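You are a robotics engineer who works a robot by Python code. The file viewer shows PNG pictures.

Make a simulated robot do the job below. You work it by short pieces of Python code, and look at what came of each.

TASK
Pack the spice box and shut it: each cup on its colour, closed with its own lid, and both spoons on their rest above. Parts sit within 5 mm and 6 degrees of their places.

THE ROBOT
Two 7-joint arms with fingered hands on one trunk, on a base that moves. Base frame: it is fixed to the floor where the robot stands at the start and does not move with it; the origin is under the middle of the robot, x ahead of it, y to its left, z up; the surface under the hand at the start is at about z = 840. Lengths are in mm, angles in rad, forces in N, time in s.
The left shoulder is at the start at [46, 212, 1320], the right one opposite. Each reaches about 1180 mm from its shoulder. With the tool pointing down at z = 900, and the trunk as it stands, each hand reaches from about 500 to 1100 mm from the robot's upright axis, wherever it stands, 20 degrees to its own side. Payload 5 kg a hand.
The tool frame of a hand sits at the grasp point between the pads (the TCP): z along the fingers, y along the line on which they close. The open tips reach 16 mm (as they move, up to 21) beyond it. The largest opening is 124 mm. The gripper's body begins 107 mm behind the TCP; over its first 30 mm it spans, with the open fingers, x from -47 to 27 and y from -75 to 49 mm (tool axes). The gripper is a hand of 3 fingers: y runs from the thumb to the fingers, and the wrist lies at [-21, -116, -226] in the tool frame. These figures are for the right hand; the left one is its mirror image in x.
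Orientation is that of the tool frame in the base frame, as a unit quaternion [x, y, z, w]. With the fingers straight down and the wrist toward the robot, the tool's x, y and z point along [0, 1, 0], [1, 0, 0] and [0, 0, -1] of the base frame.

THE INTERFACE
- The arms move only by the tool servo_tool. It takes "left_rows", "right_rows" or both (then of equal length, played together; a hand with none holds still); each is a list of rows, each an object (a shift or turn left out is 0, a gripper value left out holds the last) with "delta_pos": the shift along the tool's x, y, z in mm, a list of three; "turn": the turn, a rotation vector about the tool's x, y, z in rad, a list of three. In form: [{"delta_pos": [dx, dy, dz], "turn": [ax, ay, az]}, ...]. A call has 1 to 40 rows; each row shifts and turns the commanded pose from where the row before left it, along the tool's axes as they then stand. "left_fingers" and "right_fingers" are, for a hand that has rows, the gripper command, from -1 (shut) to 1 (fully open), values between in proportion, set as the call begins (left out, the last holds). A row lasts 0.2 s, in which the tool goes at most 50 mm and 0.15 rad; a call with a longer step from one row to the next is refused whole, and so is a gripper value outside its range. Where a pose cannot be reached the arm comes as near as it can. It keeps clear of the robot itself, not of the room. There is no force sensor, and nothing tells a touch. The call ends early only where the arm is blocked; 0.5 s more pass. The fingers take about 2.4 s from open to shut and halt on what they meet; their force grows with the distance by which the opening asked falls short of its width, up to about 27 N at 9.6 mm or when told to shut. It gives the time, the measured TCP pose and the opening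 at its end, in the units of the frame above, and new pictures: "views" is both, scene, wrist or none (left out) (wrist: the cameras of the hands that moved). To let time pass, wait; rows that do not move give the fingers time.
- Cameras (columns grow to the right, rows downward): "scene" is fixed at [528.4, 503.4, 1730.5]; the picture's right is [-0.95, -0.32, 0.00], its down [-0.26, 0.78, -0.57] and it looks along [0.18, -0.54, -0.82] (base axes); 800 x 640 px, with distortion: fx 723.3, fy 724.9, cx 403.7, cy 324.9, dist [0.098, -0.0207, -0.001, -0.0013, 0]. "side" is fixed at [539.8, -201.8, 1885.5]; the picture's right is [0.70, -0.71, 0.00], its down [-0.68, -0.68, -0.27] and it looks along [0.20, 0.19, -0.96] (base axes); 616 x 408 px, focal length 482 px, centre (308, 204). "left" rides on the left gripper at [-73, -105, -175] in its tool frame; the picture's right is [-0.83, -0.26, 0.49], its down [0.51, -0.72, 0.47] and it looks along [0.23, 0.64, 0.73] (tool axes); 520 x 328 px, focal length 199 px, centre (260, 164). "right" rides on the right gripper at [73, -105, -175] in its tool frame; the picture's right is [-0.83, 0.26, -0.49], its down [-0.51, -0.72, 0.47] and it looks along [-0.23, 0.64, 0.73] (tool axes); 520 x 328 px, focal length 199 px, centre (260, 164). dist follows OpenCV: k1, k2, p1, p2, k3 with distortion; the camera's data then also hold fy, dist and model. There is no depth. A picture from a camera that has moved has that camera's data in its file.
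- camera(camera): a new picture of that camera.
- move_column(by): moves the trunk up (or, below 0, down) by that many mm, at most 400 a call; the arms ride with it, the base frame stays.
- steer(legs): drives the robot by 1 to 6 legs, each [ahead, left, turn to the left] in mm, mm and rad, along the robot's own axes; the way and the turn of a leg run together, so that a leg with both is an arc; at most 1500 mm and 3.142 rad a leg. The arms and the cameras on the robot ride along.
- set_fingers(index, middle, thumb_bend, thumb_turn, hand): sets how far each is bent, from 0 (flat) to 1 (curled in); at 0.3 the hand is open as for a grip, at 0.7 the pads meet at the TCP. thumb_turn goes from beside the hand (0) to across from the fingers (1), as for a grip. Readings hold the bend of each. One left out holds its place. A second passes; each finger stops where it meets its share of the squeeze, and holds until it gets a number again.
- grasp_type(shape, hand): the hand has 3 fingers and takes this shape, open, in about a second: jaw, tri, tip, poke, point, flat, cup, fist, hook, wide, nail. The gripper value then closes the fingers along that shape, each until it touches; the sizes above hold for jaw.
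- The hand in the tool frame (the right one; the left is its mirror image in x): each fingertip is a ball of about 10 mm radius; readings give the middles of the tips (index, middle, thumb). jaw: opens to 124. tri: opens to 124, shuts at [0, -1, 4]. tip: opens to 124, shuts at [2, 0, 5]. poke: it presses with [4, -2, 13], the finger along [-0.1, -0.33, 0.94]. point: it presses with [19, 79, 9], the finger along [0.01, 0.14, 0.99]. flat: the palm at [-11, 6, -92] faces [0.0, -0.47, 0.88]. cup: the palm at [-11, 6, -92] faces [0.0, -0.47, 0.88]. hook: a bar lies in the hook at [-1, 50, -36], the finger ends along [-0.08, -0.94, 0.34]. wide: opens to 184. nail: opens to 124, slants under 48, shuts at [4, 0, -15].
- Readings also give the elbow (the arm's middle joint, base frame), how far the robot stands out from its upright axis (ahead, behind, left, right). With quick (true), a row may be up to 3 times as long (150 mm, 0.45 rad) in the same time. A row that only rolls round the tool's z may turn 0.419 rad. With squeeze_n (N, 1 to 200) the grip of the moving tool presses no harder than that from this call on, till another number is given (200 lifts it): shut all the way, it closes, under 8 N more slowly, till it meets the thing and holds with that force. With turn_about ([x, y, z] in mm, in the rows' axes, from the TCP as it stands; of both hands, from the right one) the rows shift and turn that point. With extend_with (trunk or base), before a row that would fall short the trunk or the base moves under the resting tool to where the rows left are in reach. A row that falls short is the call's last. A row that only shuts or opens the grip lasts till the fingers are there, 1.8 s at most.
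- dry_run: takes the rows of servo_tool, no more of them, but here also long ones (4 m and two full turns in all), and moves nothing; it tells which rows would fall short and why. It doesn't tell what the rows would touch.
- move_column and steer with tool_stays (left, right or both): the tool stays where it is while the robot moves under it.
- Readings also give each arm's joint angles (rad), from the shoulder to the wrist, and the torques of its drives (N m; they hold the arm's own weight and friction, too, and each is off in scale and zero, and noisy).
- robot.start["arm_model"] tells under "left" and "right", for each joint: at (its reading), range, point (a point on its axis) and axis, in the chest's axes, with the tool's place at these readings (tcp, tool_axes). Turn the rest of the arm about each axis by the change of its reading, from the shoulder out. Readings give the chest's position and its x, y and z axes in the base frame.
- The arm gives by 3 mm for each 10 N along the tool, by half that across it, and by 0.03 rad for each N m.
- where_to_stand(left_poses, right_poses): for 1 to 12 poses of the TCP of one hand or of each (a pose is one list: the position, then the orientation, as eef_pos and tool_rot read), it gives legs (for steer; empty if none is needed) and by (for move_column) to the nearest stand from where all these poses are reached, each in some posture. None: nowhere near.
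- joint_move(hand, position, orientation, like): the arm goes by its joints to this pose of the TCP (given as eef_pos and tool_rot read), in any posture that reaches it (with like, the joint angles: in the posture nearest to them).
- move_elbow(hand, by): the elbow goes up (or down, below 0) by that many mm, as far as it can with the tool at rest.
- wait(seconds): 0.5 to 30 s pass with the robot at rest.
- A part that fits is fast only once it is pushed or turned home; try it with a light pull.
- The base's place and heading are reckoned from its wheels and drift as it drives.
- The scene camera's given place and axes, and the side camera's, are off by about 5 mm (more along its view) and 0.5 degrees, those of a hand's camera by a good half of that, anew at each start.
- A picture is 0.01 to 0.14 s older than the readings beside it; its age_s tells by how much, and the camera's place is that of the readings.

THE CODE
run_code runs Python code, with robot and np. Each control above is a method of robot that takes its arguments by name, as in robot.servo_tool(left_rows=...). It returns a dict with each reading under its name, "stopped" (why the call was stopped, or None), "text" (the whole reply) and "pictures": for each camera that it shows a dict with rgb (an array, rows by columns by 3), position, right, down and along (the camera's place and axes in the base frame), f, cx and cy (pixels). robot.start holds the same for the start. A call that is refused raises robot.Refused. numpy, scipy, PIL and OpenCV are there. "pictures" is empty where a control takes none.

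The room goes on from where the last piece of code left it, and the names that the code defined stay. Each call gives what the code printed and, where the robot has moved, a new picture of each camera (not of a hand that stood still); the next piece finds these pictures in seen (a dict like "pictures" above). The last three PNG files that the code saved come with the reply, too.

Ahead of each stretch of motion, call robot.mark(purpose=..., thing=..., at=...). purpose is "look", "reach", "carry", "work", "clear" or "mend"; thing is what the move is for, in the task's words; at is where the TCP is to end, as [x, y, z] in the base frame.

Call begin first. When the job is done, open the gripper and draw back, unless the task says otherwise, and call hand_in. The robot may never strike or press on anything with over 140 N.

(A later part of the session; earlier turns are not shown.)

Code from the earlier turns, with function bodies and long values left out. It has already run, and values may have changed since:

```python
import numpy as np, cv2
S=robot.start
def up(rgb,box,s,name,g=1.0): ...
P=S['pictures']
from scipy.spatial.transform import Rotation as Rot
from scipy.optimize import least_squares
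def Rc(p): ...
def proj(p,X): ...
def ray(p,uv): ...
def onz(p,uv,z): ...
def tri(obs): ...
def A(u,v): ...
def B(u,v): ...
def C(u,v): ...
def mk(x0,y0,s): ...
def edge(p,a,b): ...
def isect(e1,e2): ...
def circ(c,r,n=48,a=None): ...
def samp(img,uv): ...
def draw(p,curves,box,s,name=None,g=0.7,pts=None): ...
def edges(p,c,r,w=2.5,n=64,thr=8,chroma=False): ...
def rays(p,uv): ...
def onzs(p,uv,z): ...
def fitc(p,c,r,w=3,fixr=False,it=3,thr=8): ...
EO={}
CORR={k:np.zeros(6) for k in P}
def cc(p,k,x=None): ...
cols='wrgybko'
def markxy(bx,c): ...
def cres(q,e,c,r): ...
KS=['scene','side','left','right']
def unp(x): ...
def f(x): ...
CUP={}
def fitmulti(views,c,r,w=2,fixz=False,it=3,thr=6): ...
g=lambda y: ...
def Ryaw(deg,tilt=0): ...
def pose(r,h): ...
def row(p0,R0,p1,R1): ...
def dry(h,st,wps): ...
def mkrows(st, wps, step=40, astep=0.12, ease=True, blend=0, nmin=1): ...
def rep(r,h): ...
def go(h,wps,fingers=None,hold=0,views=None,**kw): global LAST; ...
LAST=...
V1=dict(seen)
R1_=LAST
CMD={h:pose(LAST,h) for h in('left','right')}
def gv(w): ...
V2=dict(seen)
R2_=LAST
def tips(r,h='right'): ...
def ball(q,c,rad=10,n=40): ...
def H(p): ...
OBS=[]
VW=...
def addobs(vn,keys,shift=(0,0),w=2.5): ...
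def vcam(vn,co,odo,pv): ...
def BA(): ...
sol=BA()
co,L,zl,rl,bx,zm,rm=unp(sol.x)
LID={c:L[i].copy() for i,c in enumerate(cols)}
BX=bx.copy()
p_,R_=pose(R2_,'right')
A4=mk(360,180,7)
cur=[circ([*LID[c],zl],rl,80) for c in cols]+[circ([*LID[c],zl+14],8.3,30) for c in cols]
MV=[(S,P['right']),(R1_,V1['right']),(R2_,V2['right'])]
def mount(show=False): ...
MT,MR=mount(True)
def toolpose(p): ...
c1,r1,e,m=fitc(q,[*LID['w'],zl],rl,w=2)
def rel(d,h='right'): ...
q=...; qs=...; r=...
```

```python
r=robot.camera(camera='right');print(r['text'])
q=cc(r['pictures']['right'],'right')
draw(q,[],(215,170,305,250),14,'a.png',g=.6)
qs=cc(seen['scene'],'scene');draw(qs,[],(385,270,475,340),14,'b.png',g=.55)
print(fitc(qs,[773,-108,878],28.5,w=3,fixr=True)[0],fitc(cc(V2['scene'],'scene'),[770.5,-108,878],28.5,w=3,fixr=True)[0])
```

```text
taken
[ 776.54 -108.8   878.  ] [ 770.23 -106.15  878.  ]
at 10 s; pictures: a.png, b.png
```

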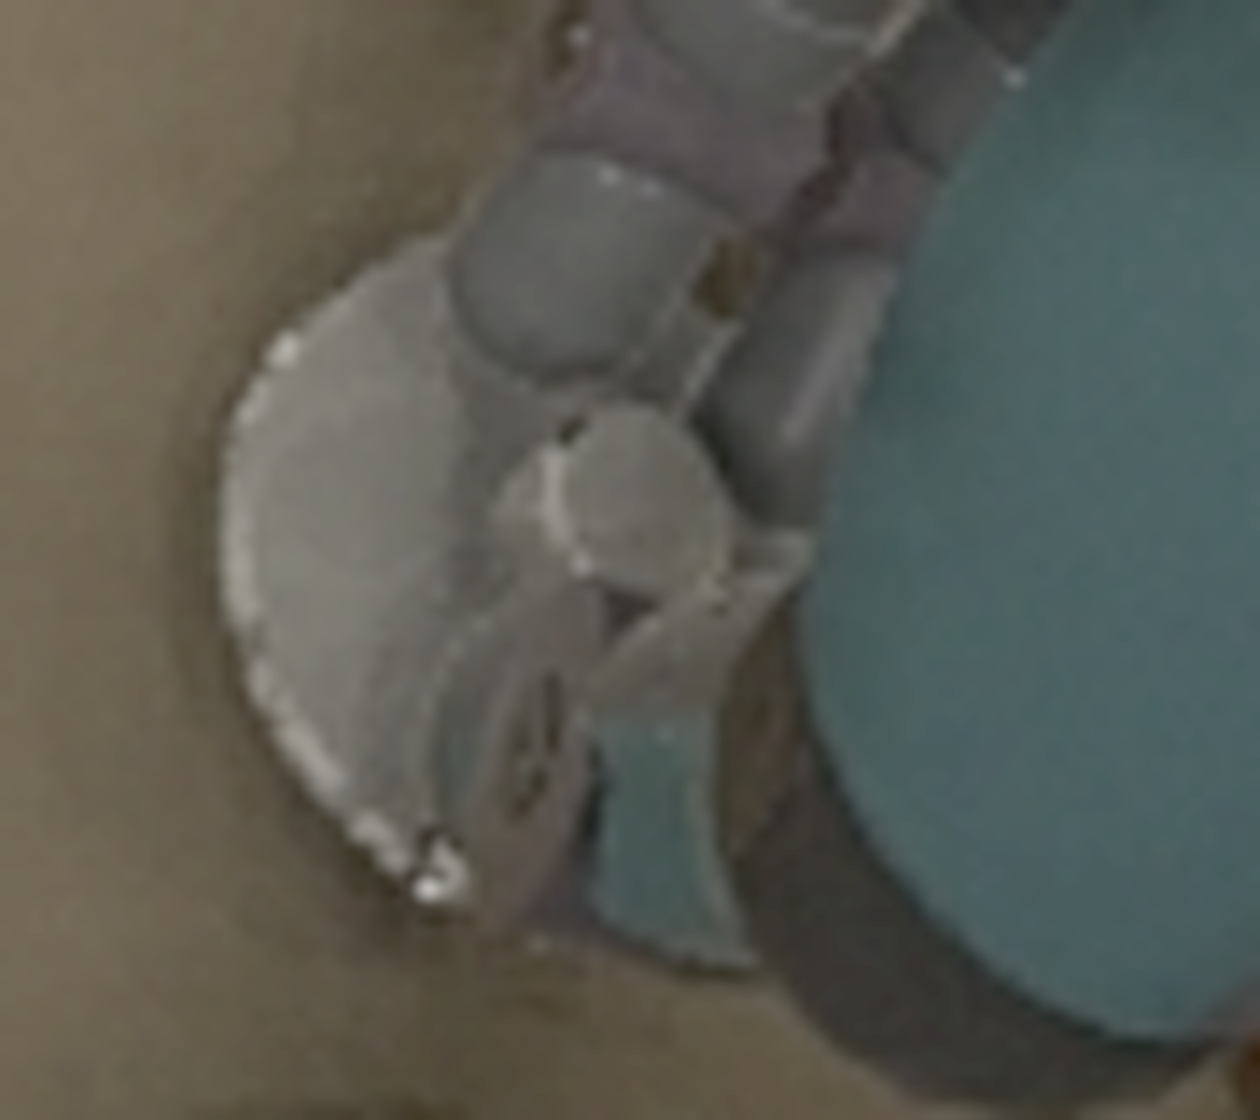

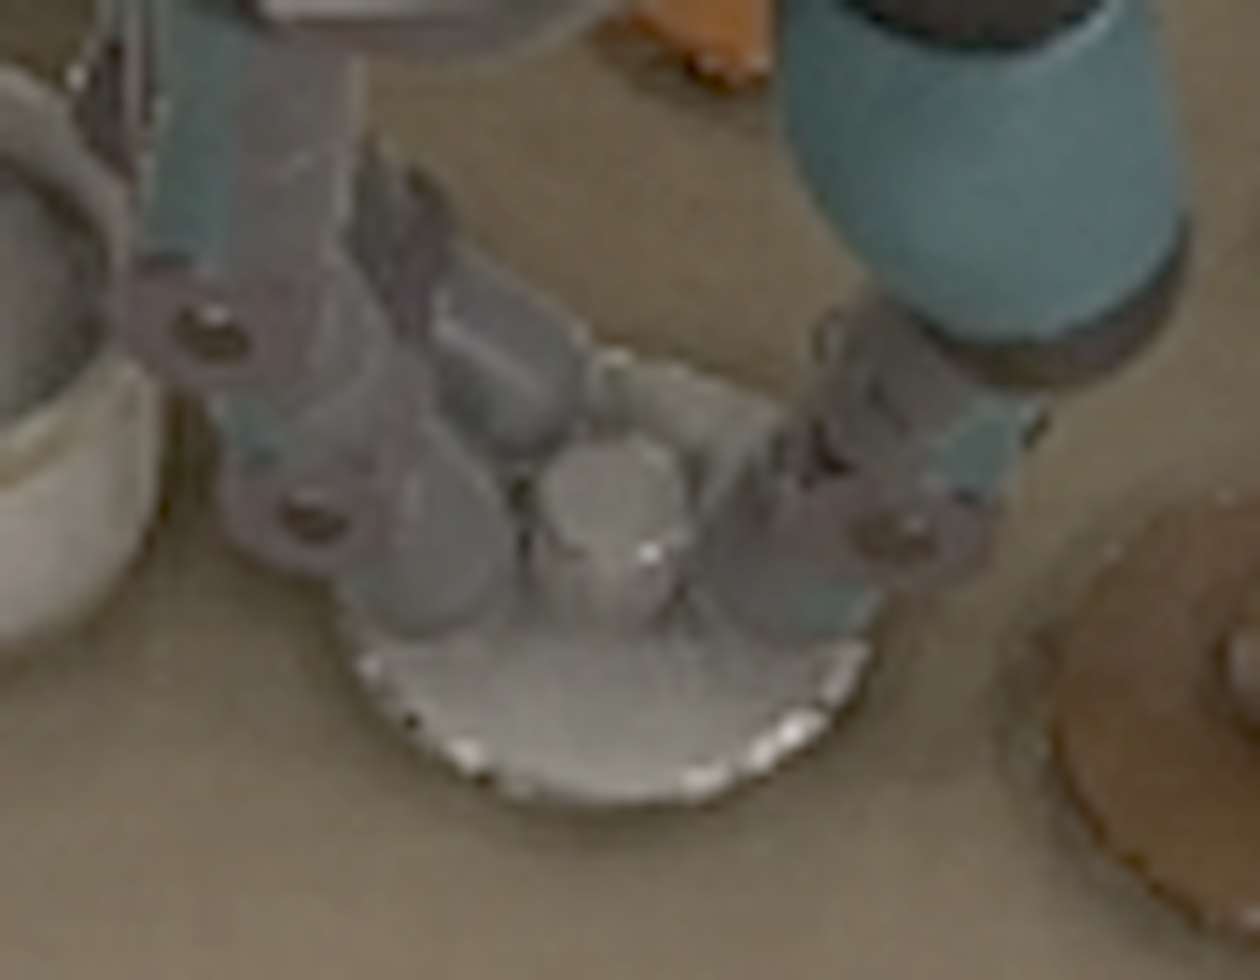

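```python
r=go('right',[rel([0,0,2.7])],fingers=-1,hold=2,views='both')
print(r['right_bend'],toolpose(r['pictures']['right'])[0])
q=cc(r['pictures']['right'],'right')
draw(q,[],(215,170,305,250),14,'a.png',g=.6)
qs=cc(r['pictures']['scene'],'scene');draw(qs,[],(385,270,475,340),14,'b.png',g=.55)
```

```text
right t 10.8 pos [ 694.2 -115.6  867.6] err [-1.7 -0.4  0.4] rot err deg [ 0.16  0.16 -0.08] w 5.7 stopped None
  tips [[12.0, 7.5, 4.9], [-11.7, 4.4, 4.7], [0.6, -18.0, 3.1]] elbow [192.6, -230.6, 893.2] q [0.579, 0.363, -0.127, 1.932, 0.284, -1.485, 0.241] tau [21.33, 9.5, 4.38, 11.25, 0.13, 0.78, -0.03]
[0.7, 0.71, 0.64, 1.0] [ 694.47 -115.25  868.27]
at 11 s; pictures: scene, right, side, a.png, b.png
```

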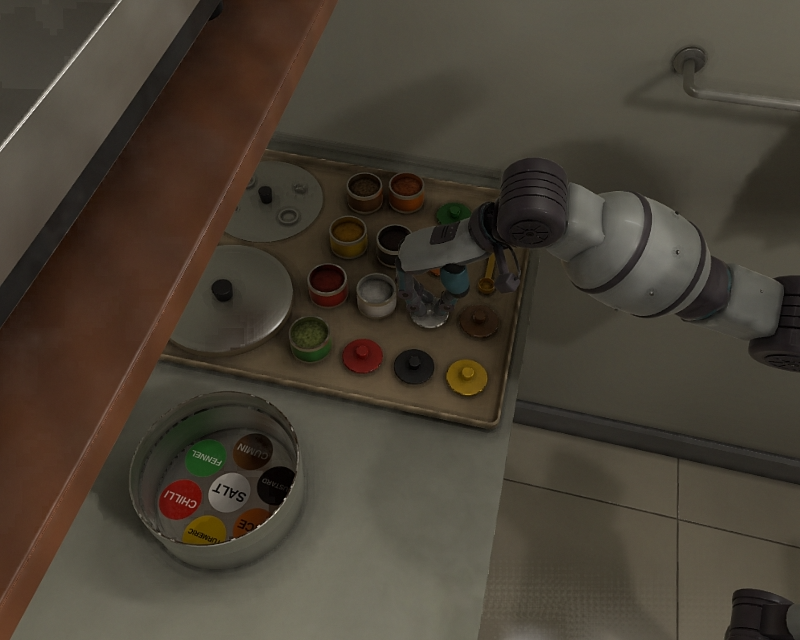

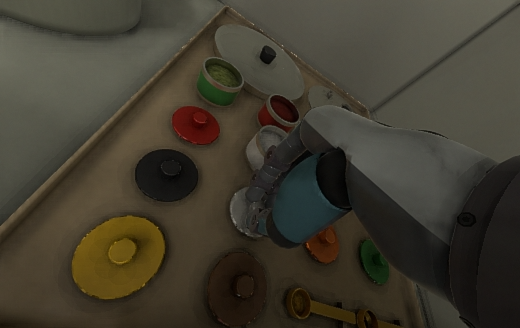

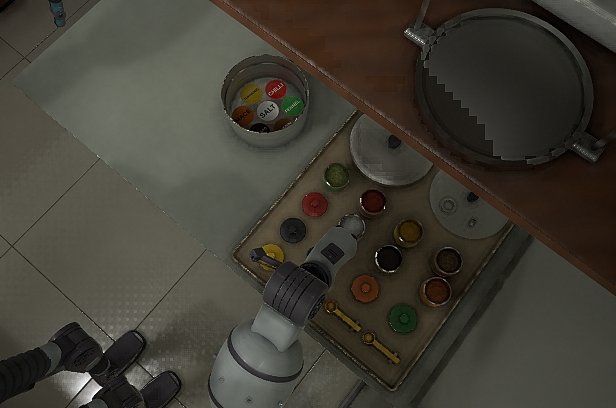

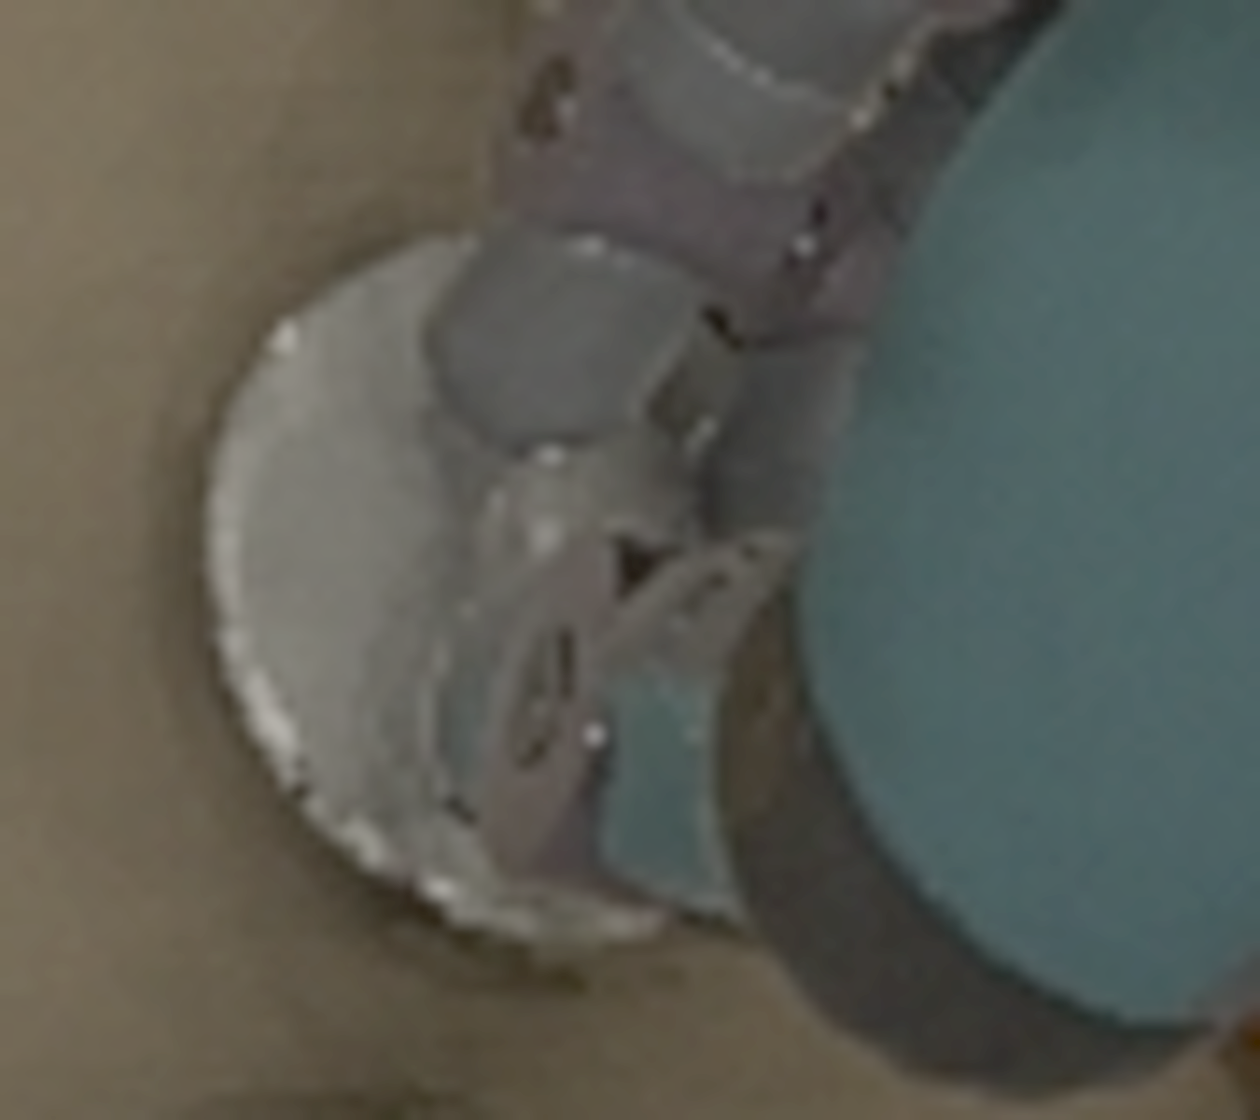

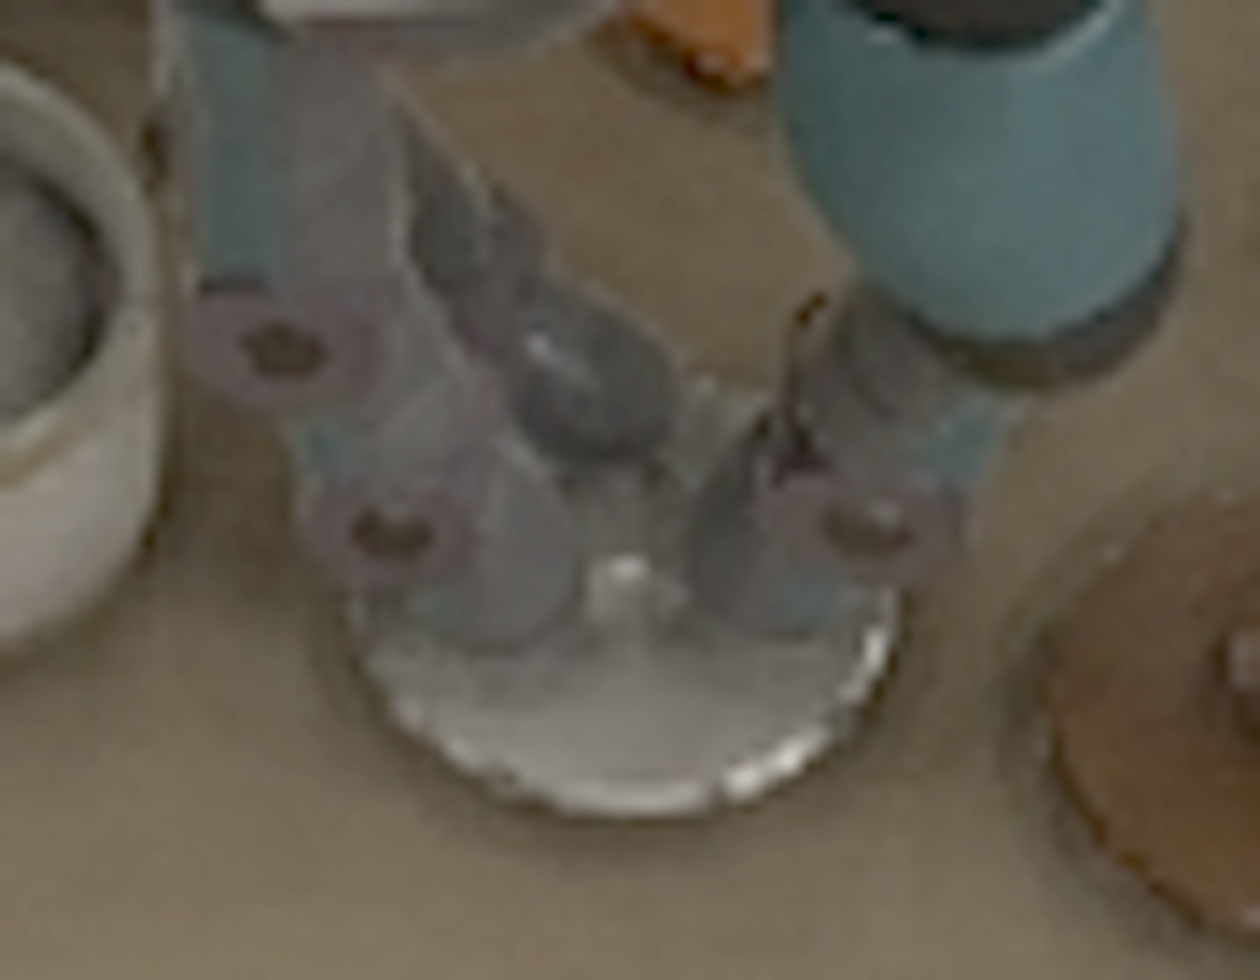

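```python
robot.mark(purpose='carry',thing='white lid onto the salt cup',at=[777,-110,900])
r=go('right',[rel([0,0,48])],step=12,views='both')
print(r['right_bend'],toolpose(r['pictures']['right'])[0])
V4=dict(r['pictures']);R4_=r;MV.append((r,V4['right']))
q=cc(r['pictures']['right'],'right')
draw(q,[],(195,140,315,260),10,'a.png',g=.6)
qs=cc(r['pictures']['scene'],'scene');draw(qs,[],(350,240,475,340),10,'b.png',g=.55)
```

```text
right t 12.5 pos [ 695.4 -116.1  913.3] err [-0.5 -0.9 -1.9] rot err deg [ 0.08  0.08 -0.08] w 4.1 stopped None
  tips [[12.0, 7.5, 4.9], [-11.7, 4.4, 4.7], [0.6, -18.0, 3.1]] elbow [217.8, -235.2, 904.3] q [0.634, 0.372, -0.12, 1.979, 0.305, -1.58, 0.25] tau [25.59, 9.28, 4.88, 14.5, 0.02, 1.13, 0.19]
[0.7, 0.71, 0.64, 1.0] [ 694.45 -115.03  913.37]
at 13 s; pictures: scene, right, side, a.png, b.png
```

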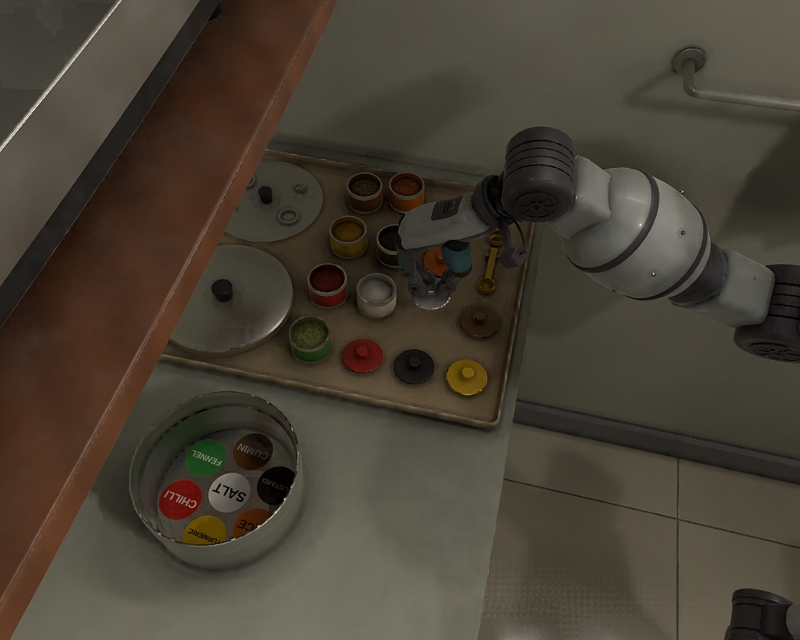

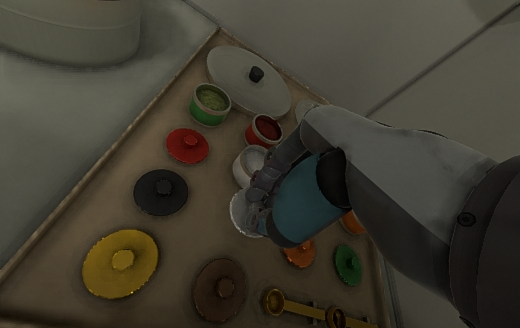

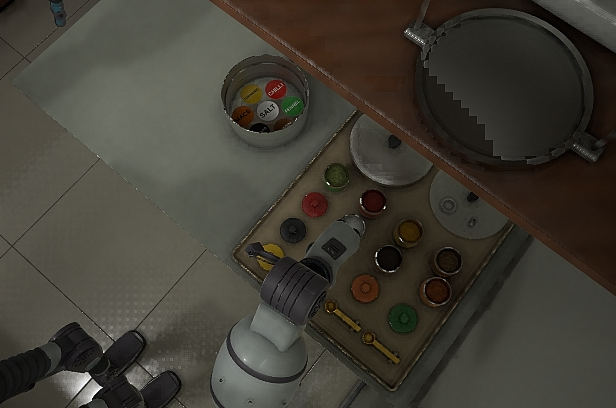

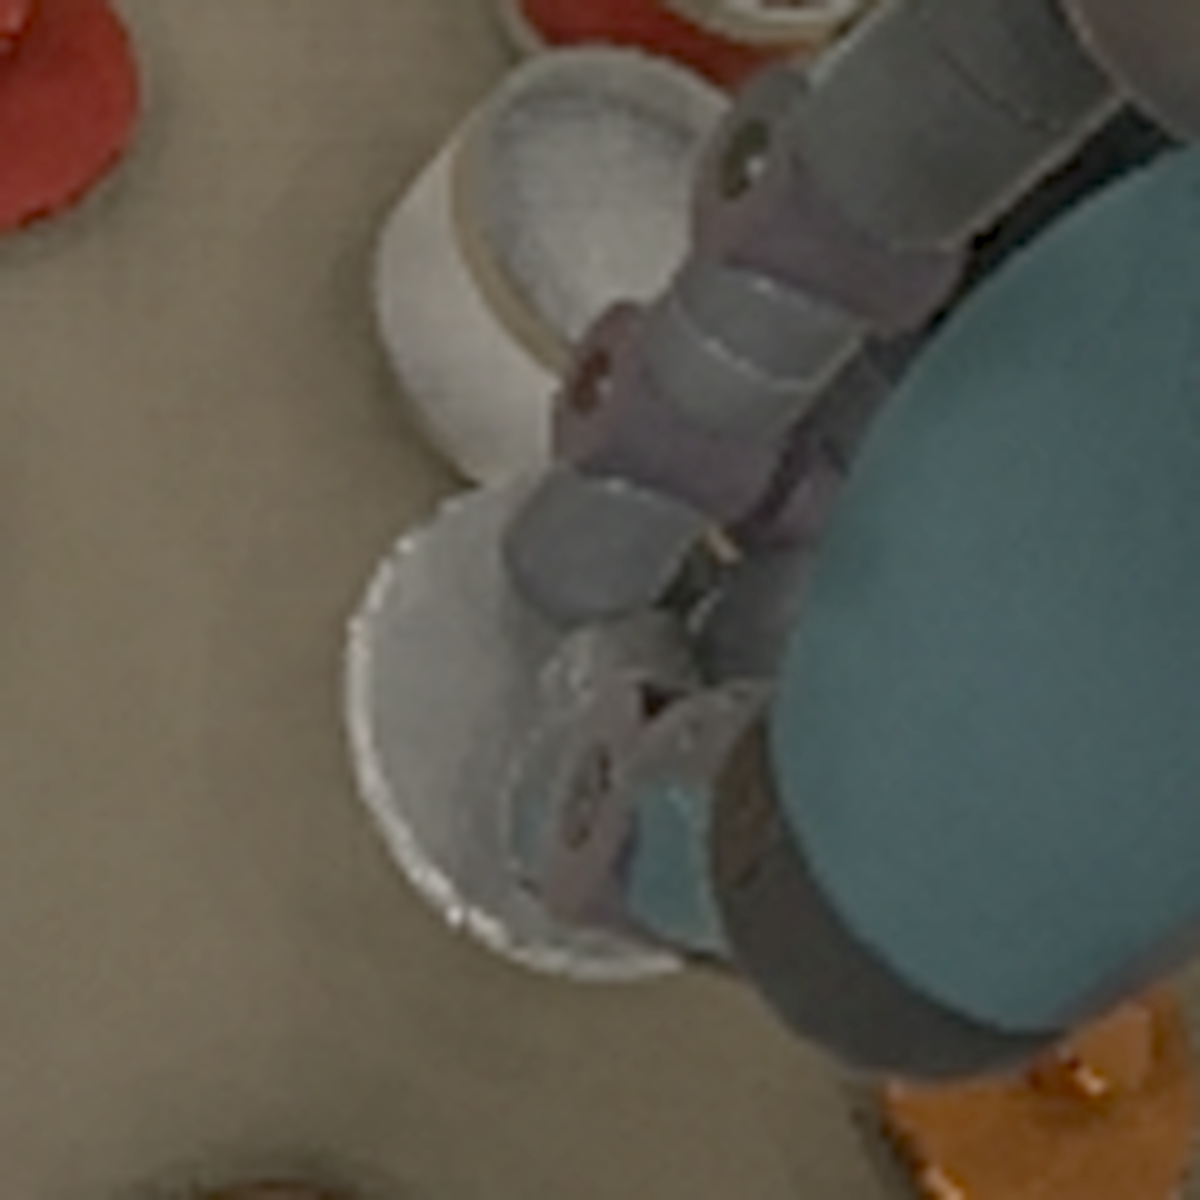

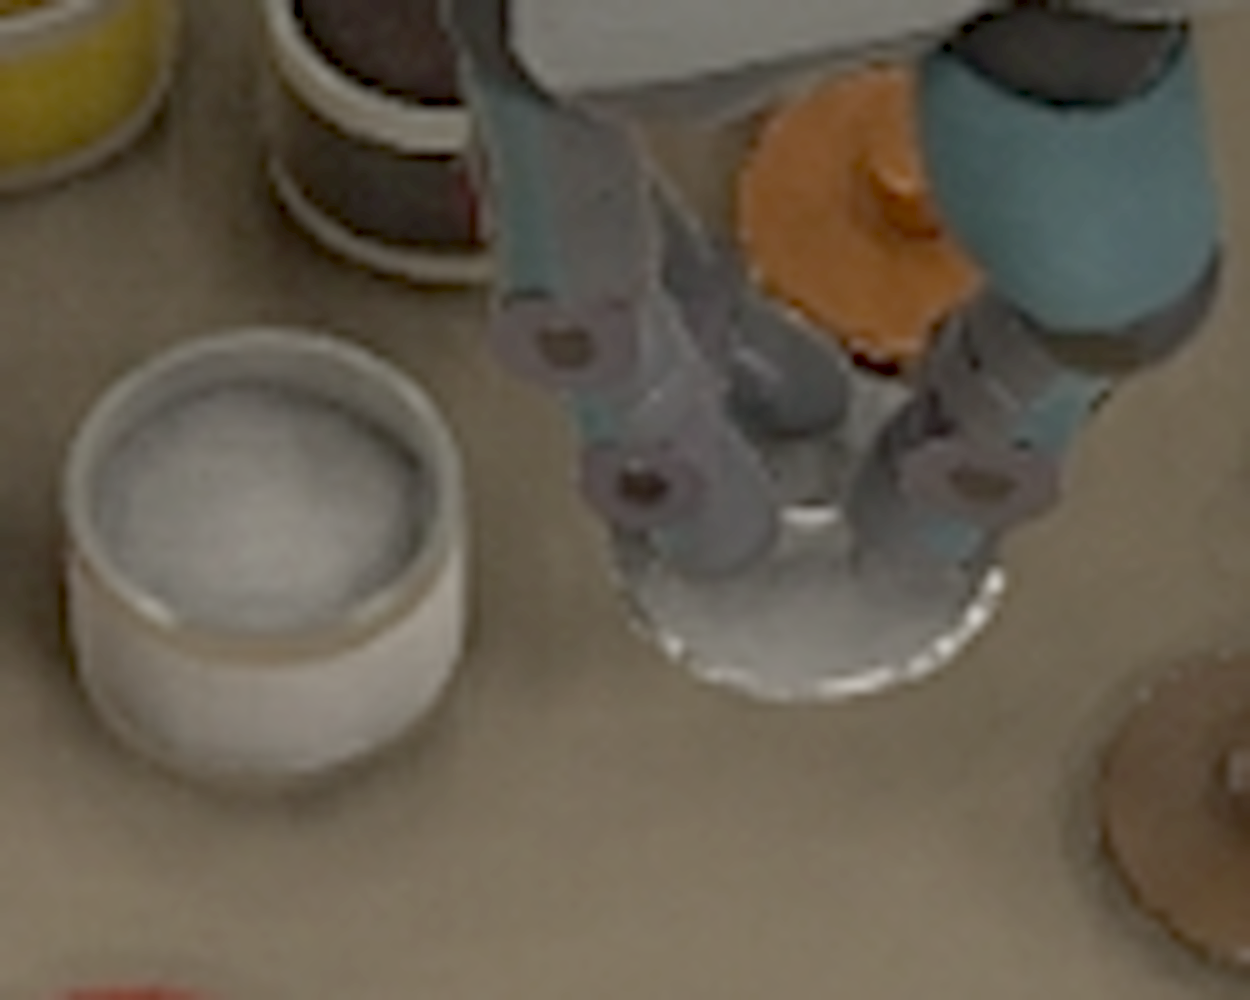

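```python
import time
from scipy.ndimage import binary_dilation, binary_erosion
def hitz(o,d,z): t=(z-o[2])/d[...,2];return np.hypot(o[0]+t*d[...,0],o[1]+t*d[...,1])
def hitc(o,d,r):
    a=d[...,0]**2+d[...,1]**2;b=o[0]*d[...,0]+o[1]*d[...,1];c=o[0]**2+o[1]**2-r*r
    D=b*b-a*c;t=(-b-np.sqrt(np.maximum(D,0)))/a
    return np.where(D>0,o[2]+t*d[...,2],-1e9)
GEO=dict(ro=28.8,ri=26.5,h=36,hb=4.5,hf=3,hs=9,lr=28.9,lt=2,kr=8,kh=14)
def lab_cup(o,d,g):   # origin at the rim's centre
    rt=hitz(o,d,0);z=hitc(o,d,g['ro']);L=np.zeros(rt.shape,int)
    m=(z<0)&(z>-g['h']);L[m]=3;L[m&(z>-g['hb'])]=2;L[m&(z<-g['h']+g['hf'])]=6
    L[rt<g['ro']]=1;i=rt<g['ri'];L[i]=4;L[i&(hitz(o,d,-g['hs'])<g['ri'])]=5
    return L
def lab_lid(o,d,g):   # origin at the top of the plate
    z=hitc(o,d,g['lr']);L=np.zeros(z.shape,int)
    L[(z<0)&(z>-g['lt'])]=2;L[hitz(o,d,0)<g['lr']]=1
    z=hitc(o,d,g['kr']);L[(z>0)&(z<g['kh'])]=3;L[hitz(o,d,g['kh'])<g['kr']]=4
    return L
class Patch:
    def __init__(s,q,lab,c,g,mask=None,ss=4,band=3,blur=.55,R=np.eye(3)):
        s.q,s.lab,s.ss,s.blur=q,lab,ss,blur
        rr=g.get('R',34)
        uv=proj(q,np.vstack([circ(np.array(c)+[0,0,dz],rr) for dz in(-40,16)]));Hh,W=q['rgb'].shape[:2]
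        x0,y0=np.maximum(uv.min(0).astype(int)-2,0);x1,y1=np.minimum(uv.max(0).astype(int)+3,[W,Hh]);s.box=(x0,y0,x1,y1)
        u=(np.arange(x0*ss,x1*ss)+.5)/ss-.5;v=(np.arange(y0*ss,y1*ss)+.5)/ss-.5
        U,V=np.meshgrid(u,v);s.d=rays(q,np.stack([U.ravel(),V.ravel()],1)).reshape(*U.shape,3)
        s.im=q['rgb'][y0:y1,x0:x1].astype(float);s.um=None if mask is None else mask[y0:y1,x0:x1]
        s.band=band;s.setup(c,g,R)
    def cover(s,c,g,R,q=None):
        o=(s.q['position']-c)@R;L=s.lab(o,s.d@R,g);h,w=s.im.shape[:2]
        return np.stack([cv2.GaussianBlur((L==k).reshape(h,s.ss,w,s.ss).mean((1,3)),(5,5),s.blur) for k in range(s.n)],-1)
    def setup(s,c,g,R=np.eye(3)):
        s.n=8;C=s.cover(c,g,R);m=binary_dilation(C.max(-1)<.8,iterations=s.band)
        if s.um is not None: m&=~s.um
        s.m=m;yy,xx=np.nonzero(m)
        if len(xx)<30: s.B=None;return
        c0=proj(s.q,c)[0]-s.box[:2];a=np.arctan2(yy-c0[1],xx-c0[0])
        s.B=np.stack([np.ones(len(a))]+[f(k*a) for k in(1,2,3) for f in(np.cos,np.sin)],1);s.w=np.ones(len(a))
    def res(s,c,g,R=np.eye(3),rew=False):
        if s.B is None: return np.zeros(0)
        C=s.cover(c,g,R)[s.m];A_=(C[:,:,None]*s.B[:,None,:]).reshape(len(C),-1);y=s.im[s.m]
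        reg=np.tile([1e-4]+[.05]*2+[.2]*2+[.4]*2,s.n)
        for k in range(4 if rew else 1):
            Aw=A_*s.w[:,None]**2;co=np.linalg.solve(Aw.T@A_+np.diag(reg),Aw.T@y);e=y-A_@co
            if rew: s.w=1/np.sqrt(1+(e**2).sum(1)/10**2)
        s.fit=A_@co
        return (e*s.w[:,None]).ravel()
def gn(fun,x,steps,it=6):
    x=np.array(x,float);steps=np.array(steps,float)
    for k in range(it):
        r0=fun(x,True);J=np.stack([(fun(x+np.eye(len(x))[i]*steps[i],False)-fun(x-np.eye(len(x))[i]*steps[i],False))/2 for i in range(len(x))],1)
        JJ=J.T@J;dx=-np.linalg.solve(JJ+1e-3*np.diag(np.diag(JJ))+1e-6*np.eye(len(x)),J.T@r0)
        x+=np.clip(dx*1.3,-4,4)*steps
        if abs(dx).max()<.05: break
    return x,np.sqrt((r0**2).mean())
def fitobj(q,lab,c,mask=None,freez=False,g=None,it=8):
    g=g or GEO;c=np.array(c,float)
    for rep_ in range(2):
        pa=Patch(q,lab,c,g,mask)
        if pa.B is None: return c,99
        n=3 if freez else 2
        x,e=gn(lambda x,w:pa.res(np.r_[x,c[n:]],g,rew=w),c[:n],[.35]*n,it);c[:n]=x
    return c,round(e,1)
def handmask(p,grip=True):
    m=np.zeros((328,520),np.uint8)
    cv2.fillPoly(m,[np.array([(520,130),(380,112),(330,102),(303,107),(296,125),(272,143),(258,165),(246,180),(243,198),(250,204),(244,215),(246,235),(262,240),(285,252),(305,247),(352,216),(400,262),(450,300),(470,328),(520,328)],np.int32)],1)
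    return m>0
HM=handmask(None)
for c in cols: CUP[c]=np.array([CUP[c][0],CUP[c][1]-1.5,879.])
vs={'sc':cc(V1['scene'],'scene'),'sd':cc(V1['side'],'side'),'r2':cc(V2['right'],'right'),'r4':cc(V4['right'],'right')}
pas=[(Patch(vs[v],lab_cup,CUP[c],GEO,HM if v[0]=='r' else None),c) for v,c in [('sc','g'),('sc','r'),('sc','y'),('sc','k'),('r2','g'),('r4','g'),('r4','r'),('r2','r'),('sd','g'),('sd','r'),('sd','y'),('sd','k')]]
keys=['ro','ri','h','hb','hf','hs'];cs='gryk'
def fun(x,w):
    g=dict(GEO,**dict(zip(keys,x[:6])))
    return np.concatenate([pa.res(np.r_[x[7+2*cs.index(c):9+2*cs.index(c)],x[6]],g,rew=w) for pa,c in pas])
t=time.time()
x,e=gn(fun,[GEO[k] for k in keys]+[879]+[v for c in cs for v in CUP[c][:2]],[.35]*15,8);print(x,e,time.time()-t)
GEO.update(dict(zip(keys,x[:6])));ZR=x[6]
for i,c in enumerate(cs): CUP[c]=np.r_[x[7+2*i:9+2*i],ZR]
for c in cols:
    CUP[c][2]=ZR
    print(c,[(v,fitobj(vs[v],lab_cup,CUP[c],HM if v[0]=='r' else None)) for v in (['sc','sd','r2','r4'] if c in 'gr' else ['sc','sd'])])
```

```text
[  28.56   26.45   44.19    6.56   12.79   12.76  881.55  836.27   -1.38  849.1   -99.22  855.63 -200.05  780.06 -207.43] 3.1765691759851302 28.15362000465393
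w [('sc', (array([ 770.25, -107.96,  881.55]), np.float64(3.3))), ('sd', (array([ 769.49, -108.34,  881.55]), np.float64(4.0)))]
r [('sc', (array([849.49, -99.53, 881.55]), np.float64(3.0))), ('sd', (array([849.36, -99.66, 881.55]), np.float64(3.3))), ('r2', (array([850.68, -99.84, 881.55]), np.float64(3.4))), ('r4', (array([848.78, -98.91, 881.55]), np.float64(3.5)))]
g [('sc', (array([836.3 ,  -1.43, 881.55]), np.float64(2.8))), ('sd', (array([836.17,  -1.48, 881.55]), np.float64(3.2))), ('r2', (array([837.3 ,  -1.73, 881.55]), np.float64(3.2))), ('r4', (array([835.64,  -1.15, 881.55]), np.float64(3.1)))]
y [('sc', (array([ 855.62, -199.97,  881.55]), np.float64(3.2))), ('sd', (array([ 853.19, -200.34,  881.55]), np.float64(3.3)))]
b [('sc', (array([ 865.29, -298.9 ,  881.55]), np.float64(3.2))), ('sd', (array([ 864.87, -299.9 ,  881.55]), np.float64(3.5)))]
k [('sc', (array([ 780.1 , -207.37,  881.55]), np.float64(2.9))), ('sd', (array([ 779.99, -207.57,  881.55]), np.float64(3.4)))]
o [('sc', (array([ 798.04, -321.66,  881.55]), np.float64(3.4))), ('sd', (array([ 800.44, -324.02,  881.55]), np.float64(3.7)))]
at 13 s; pictures: none, as the robot has not moved
```

```python
pas=[(Patch(vs[v],lab_lid,np.r_[LID[c],850],GEO,HM if v[0]=='r' else None),c) for v,c in [('sc','r'),('sc','y'),('sc','k'),('r2','r'),('r2','y'),('r2','k'),('r4','r'),('r4','y'),('r4','k')]]
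keys=['lr','lt','kr','kh'];cs='ryk'
def fun(x,w):
    g=dict(GEO,**dict(zip(keys,x[:4])))
    return np.concatenate([pa.res(np.r_[x[5+2*cs.index(c):7+2*cs.index(c)],x[4]],g,rew=w) for pa,c in pas])
x,e=gn(fun,[GEO[k] for k in keys]+[850]+[v for c in cs for v in LID[c]],[.35]*11,8);print(x,e)
GEO.update(dict(zip(keys,x[:4])));ZL=x[4]
def capsmask(q,r,h='right',rad=11.5):
    # fingers as chains of balls
    p,R=pose(r,h);T=np.array(r[h+'_fingertips']);m=np.zeros(q['rgb'].shape[:2],np.uint8)
    for i,t in enumerate(T):
        ch=[t,t+[0,12,-14],np.array([t[0],t[1]*.8+27,-37]),np.array([t[0],38,-96])] if i<2 else [t,t+[0,-12,-18],np.array([0,t[1]*.5-37,-62]),np.array([0,-45,-110])]
        for j in range(3):
            for u in np.linspace(0,1,8):
                c=p+R@(ch[j]*(1-u)+ch[j+1]*u);rr=rad+(1.5 if j else 1.5*u)+(9 if i==2 and j==2 else 0)
                cv2.fillPoly(m,[np.round(proj(q,ball(q,c,rr))).astype(np.int32)],1)
    return m>0
def fitjoint(items,lab,c,g=None,free=3):
    g=g or GEO;c=np.array(c,float)
    for k in range(2):
        pas=[Patch(q,lab,c,g,m) for q,m in items]
        x,e=gn(lambda x,w:np.concatenate([pa.res(np.r_[x,c[free:]],g,rew=w) for pa in pas]),c[:free],[.35]*free,8);c[:free]=x
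    return c,round(e,1)
q=cc(V4['right'],'right');qs=cc(V4['scene'],'scene');ms=capsmask(qs,R4_)
c0=np.array([692,-114.5,897])
for it in ([(q,HM)],[(qs,ms)]): print('lid',fitjoint(it,lab_lid,c0,free=2),fitjoint(it,lab_lid,c0))
cl,e=fitjoint([(q,HM),(qs,ms)],lab_lid,c0);print('lid joint',cl,e,'tool',toolpose(V4['right'])[0],pose(R4_,'right')[0])
c0=np.array([776.5,-110,ZR])
cw=fitobj(qs,lab_cup,c0,ms)[0];print('cup',cw,fitobj(q,lab_cup,c0,HM),fitobj(cc(V4['side'],'side'),lab_cup,c0))
draw(q,[circ(cl,GEO['lr'],80),circ(cw,GEO['ro'],80)],(195,140,315,260),10,'a.png',g=.6)
qq=dict(qs);qq['rgb']=np.where(ms[...,None],qs['rgb']//2,qs['rgb'])
draw(qq,[circ(cl,GEO['lr'],80),circ(cw,GEO['ro'],80)],(350,240,475,340),10,'b.png',g=.55)
```

```text
[ 28.87   1.9    8.34  12.79 848.61 760.65  -8.85 609.51 -23.73 685.22 -16.28] 3.36624722159934
lid (array([ 692.79, -114.27,  897.  ]), np.float64(3.6)) (array([ 692.88, -114.19,  897.17]), np.float64(3.6))
lid (array([ 693.26, -113.51,  897.  ]), np.float64(3.5)) (array([ 693.58, -114.85,  895.1 ]), np.float64(3.5))
lid joint [ 693.51 -114.56  895.66] 3.5 tool [ 694.45 -115.03  913.37] [ 695.4 -116.1  913.3]
Traceback (most recent call last):
  File "code20", line 30, in <module>
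    cw=fitobj(qs,lab_cup,c0,ms)[0];print('cup',cw,fitobj(q,lab_cup,c0,HM),fitobj(cc(V4['side'],'side'),lab_cup,c0))
                                                                                    ~~^^^^^^^^
KeyError: 'side'
at 13 s; pictures: none, as the robot has not moved
```

```python
cw=fitobj(qs,lab_cup,c0,ms)[0];print('cup',cw,fitobj(q,lab_cup,c0,HM))
draw(q,[circ(cl,GEO['lr'],80),circ(cw,GEO['ro'],80)],(195,140,315,260),10,'a.png',g=.6)
qq=dict(qs);qq['rgb']=np.where(ms[...,None],qs['rgb']//2,qs['rgb'])
draw(qq,[circ(cl,GEO['lr'],80),circ(cw,GEO['ro'],80)],(350,240,475,340),10,'b.png',g=.55)
```

```text
cup [ 776.54 -110.58  881.55] (array([ 775.52, -107.76,  881.55]), np.float64(3.7))
at 13 s; pictures: a.png, b.png
```

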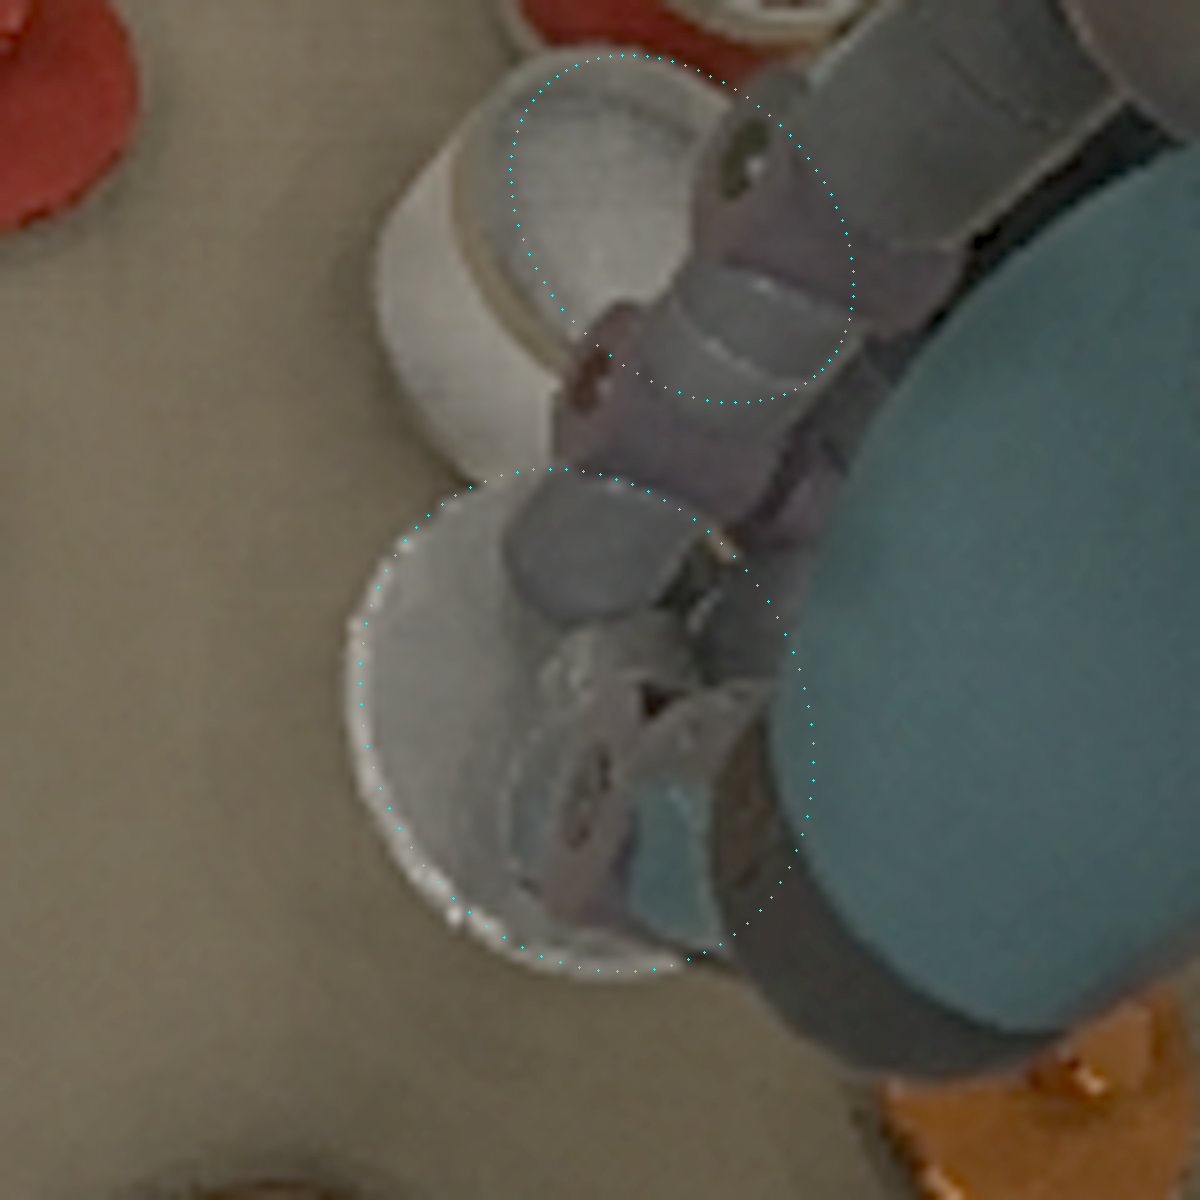

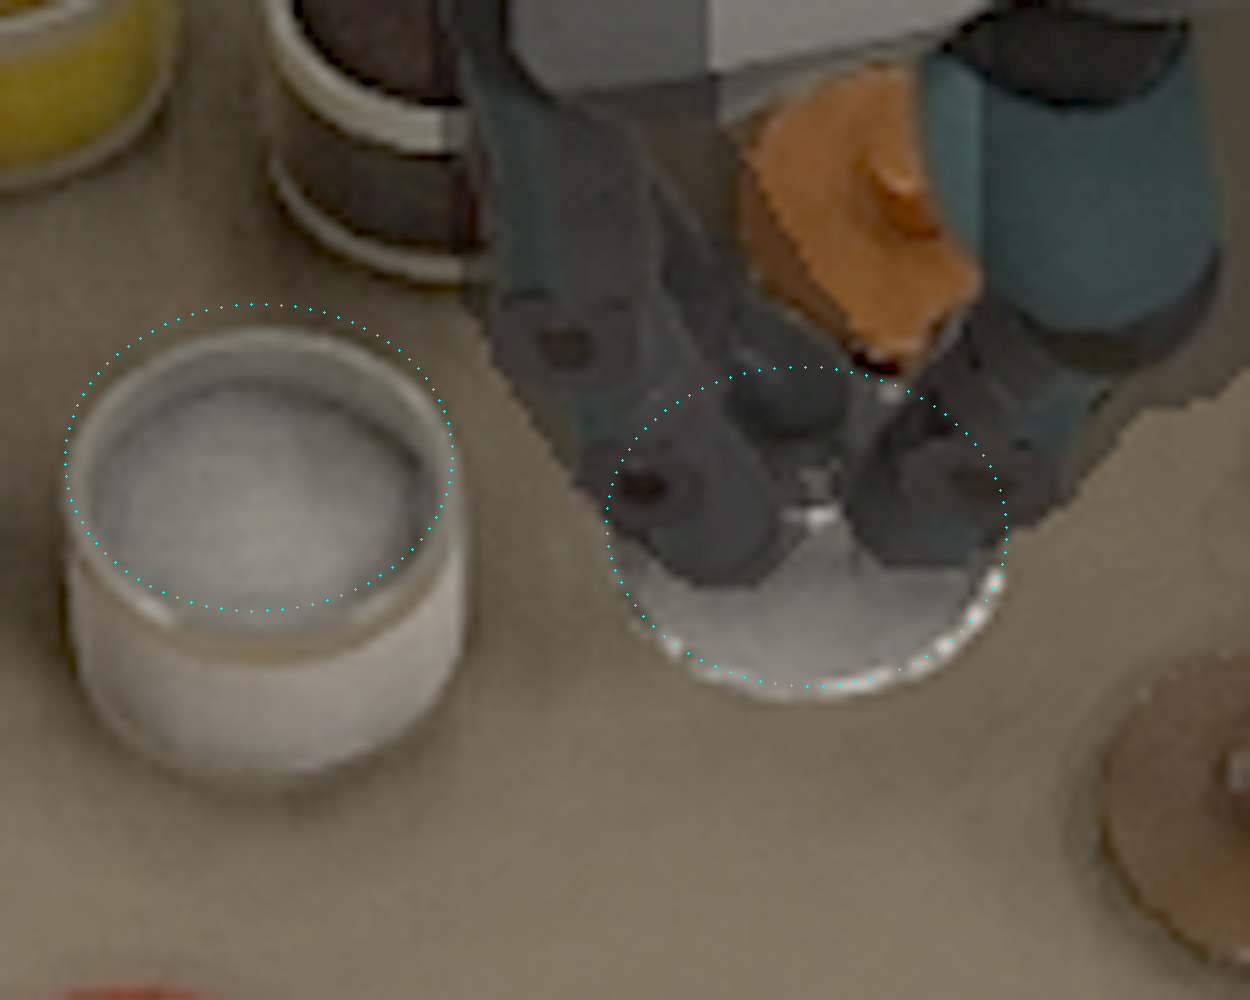

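```python
GEO.update(ro=28.7,ri=26.5,h=36,hb=5,hf=3,hs=10)
for c in cols: CUP[c][2]=877
pas=[(Patch(vs[v],lab_cup,CUP[c],GEO,HM if v[0]=='r' else None,band=2),c) for v,c in [('sc','g'),('sc','r'),('sc','y'),('sc','k'),('r2','g'),('r4','g'),('r4','r'),('r2','r'),('sd','g'),('sd','r'),('sd','y'),('sd','k')]]
keys=['ro','hb','hs'];cs='gryk'
def fun(x,w):
    g=dict(GEO,**dict(zip(keys,x[:3])));g['ri']=g['ro']-2.2;g['h']=x[3]-841
    return np.concatenate([pa.res(np.r_[x[4+2*cs.index(c):6+2*cs.index(c)],x[3]],g,rew=w) for pa,c in pas])
x,e=gn(fun,[GEO[k] for k in keys]+[877]+[v for c in cs for v in CUP[c][:2]],[.35]*12,8);print(x,e)
GEO.update(dict(zip(keys,x[:3])));ZR=x[3];GEO['ri']=GEO['ro']-2.2;GEO['h']=ZR-841
for i,c in enumerate(cs): CUP[c]=np.r_[x[4+2*i:6+2*i],ZR]
for c in 'bo': CUP[c]=fitjoint([(vs['sc'],None),(vs['sd'],None)],lab_cup,np.r_[CUP[c][:2],ZR],free=2)[0]
c0=np.array([776.5,-110,ZR])
cw=fitobj(qs,lab_cup,c0,ms)[0];print('cup',cw,fitobj(q,lab_cup,c0,HM));CUP['w']=cw;print(CUP)
cur=[]
for c in cols: cur+=[circ(CUP[c],GEO['ro'],50),circ(CUP[c]-[0,0,GEO['h']],GEO['ro'],50)]
draw(q,cur,(180,75,315,210),9,'a.png',g=.6)
draw(qs,cur,(280,165,430,370),6,'b.png',g=.55)
```

```text
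[  29.3    14.33   10.    877.53  836.52   -1.65  849.52  -99.57  856.11 -200.37  780.5  -207.45] 3.3104767960548926
cup [ 776.52 -111.2   877.53] (array([ 776.91, -105.86,  877.53]), np.float64(3.4))
{'b': array([ 865.99, -299.43,  877.53]), 'o': array([ 801.09, -324.11,  877.53]), 'y': array([ 856.11, -200.37,  877.53]), 'k': array([ 780.5 , -207.45,  877.53]), 'w': array([ 776.52, -111.2 ,  877.53]), 'r': array([849.52, -99.57, 877.53]), 'g': array([836.52,  -1.65, 877.53])}
at 13 s; pictures: a.png, b.png
```

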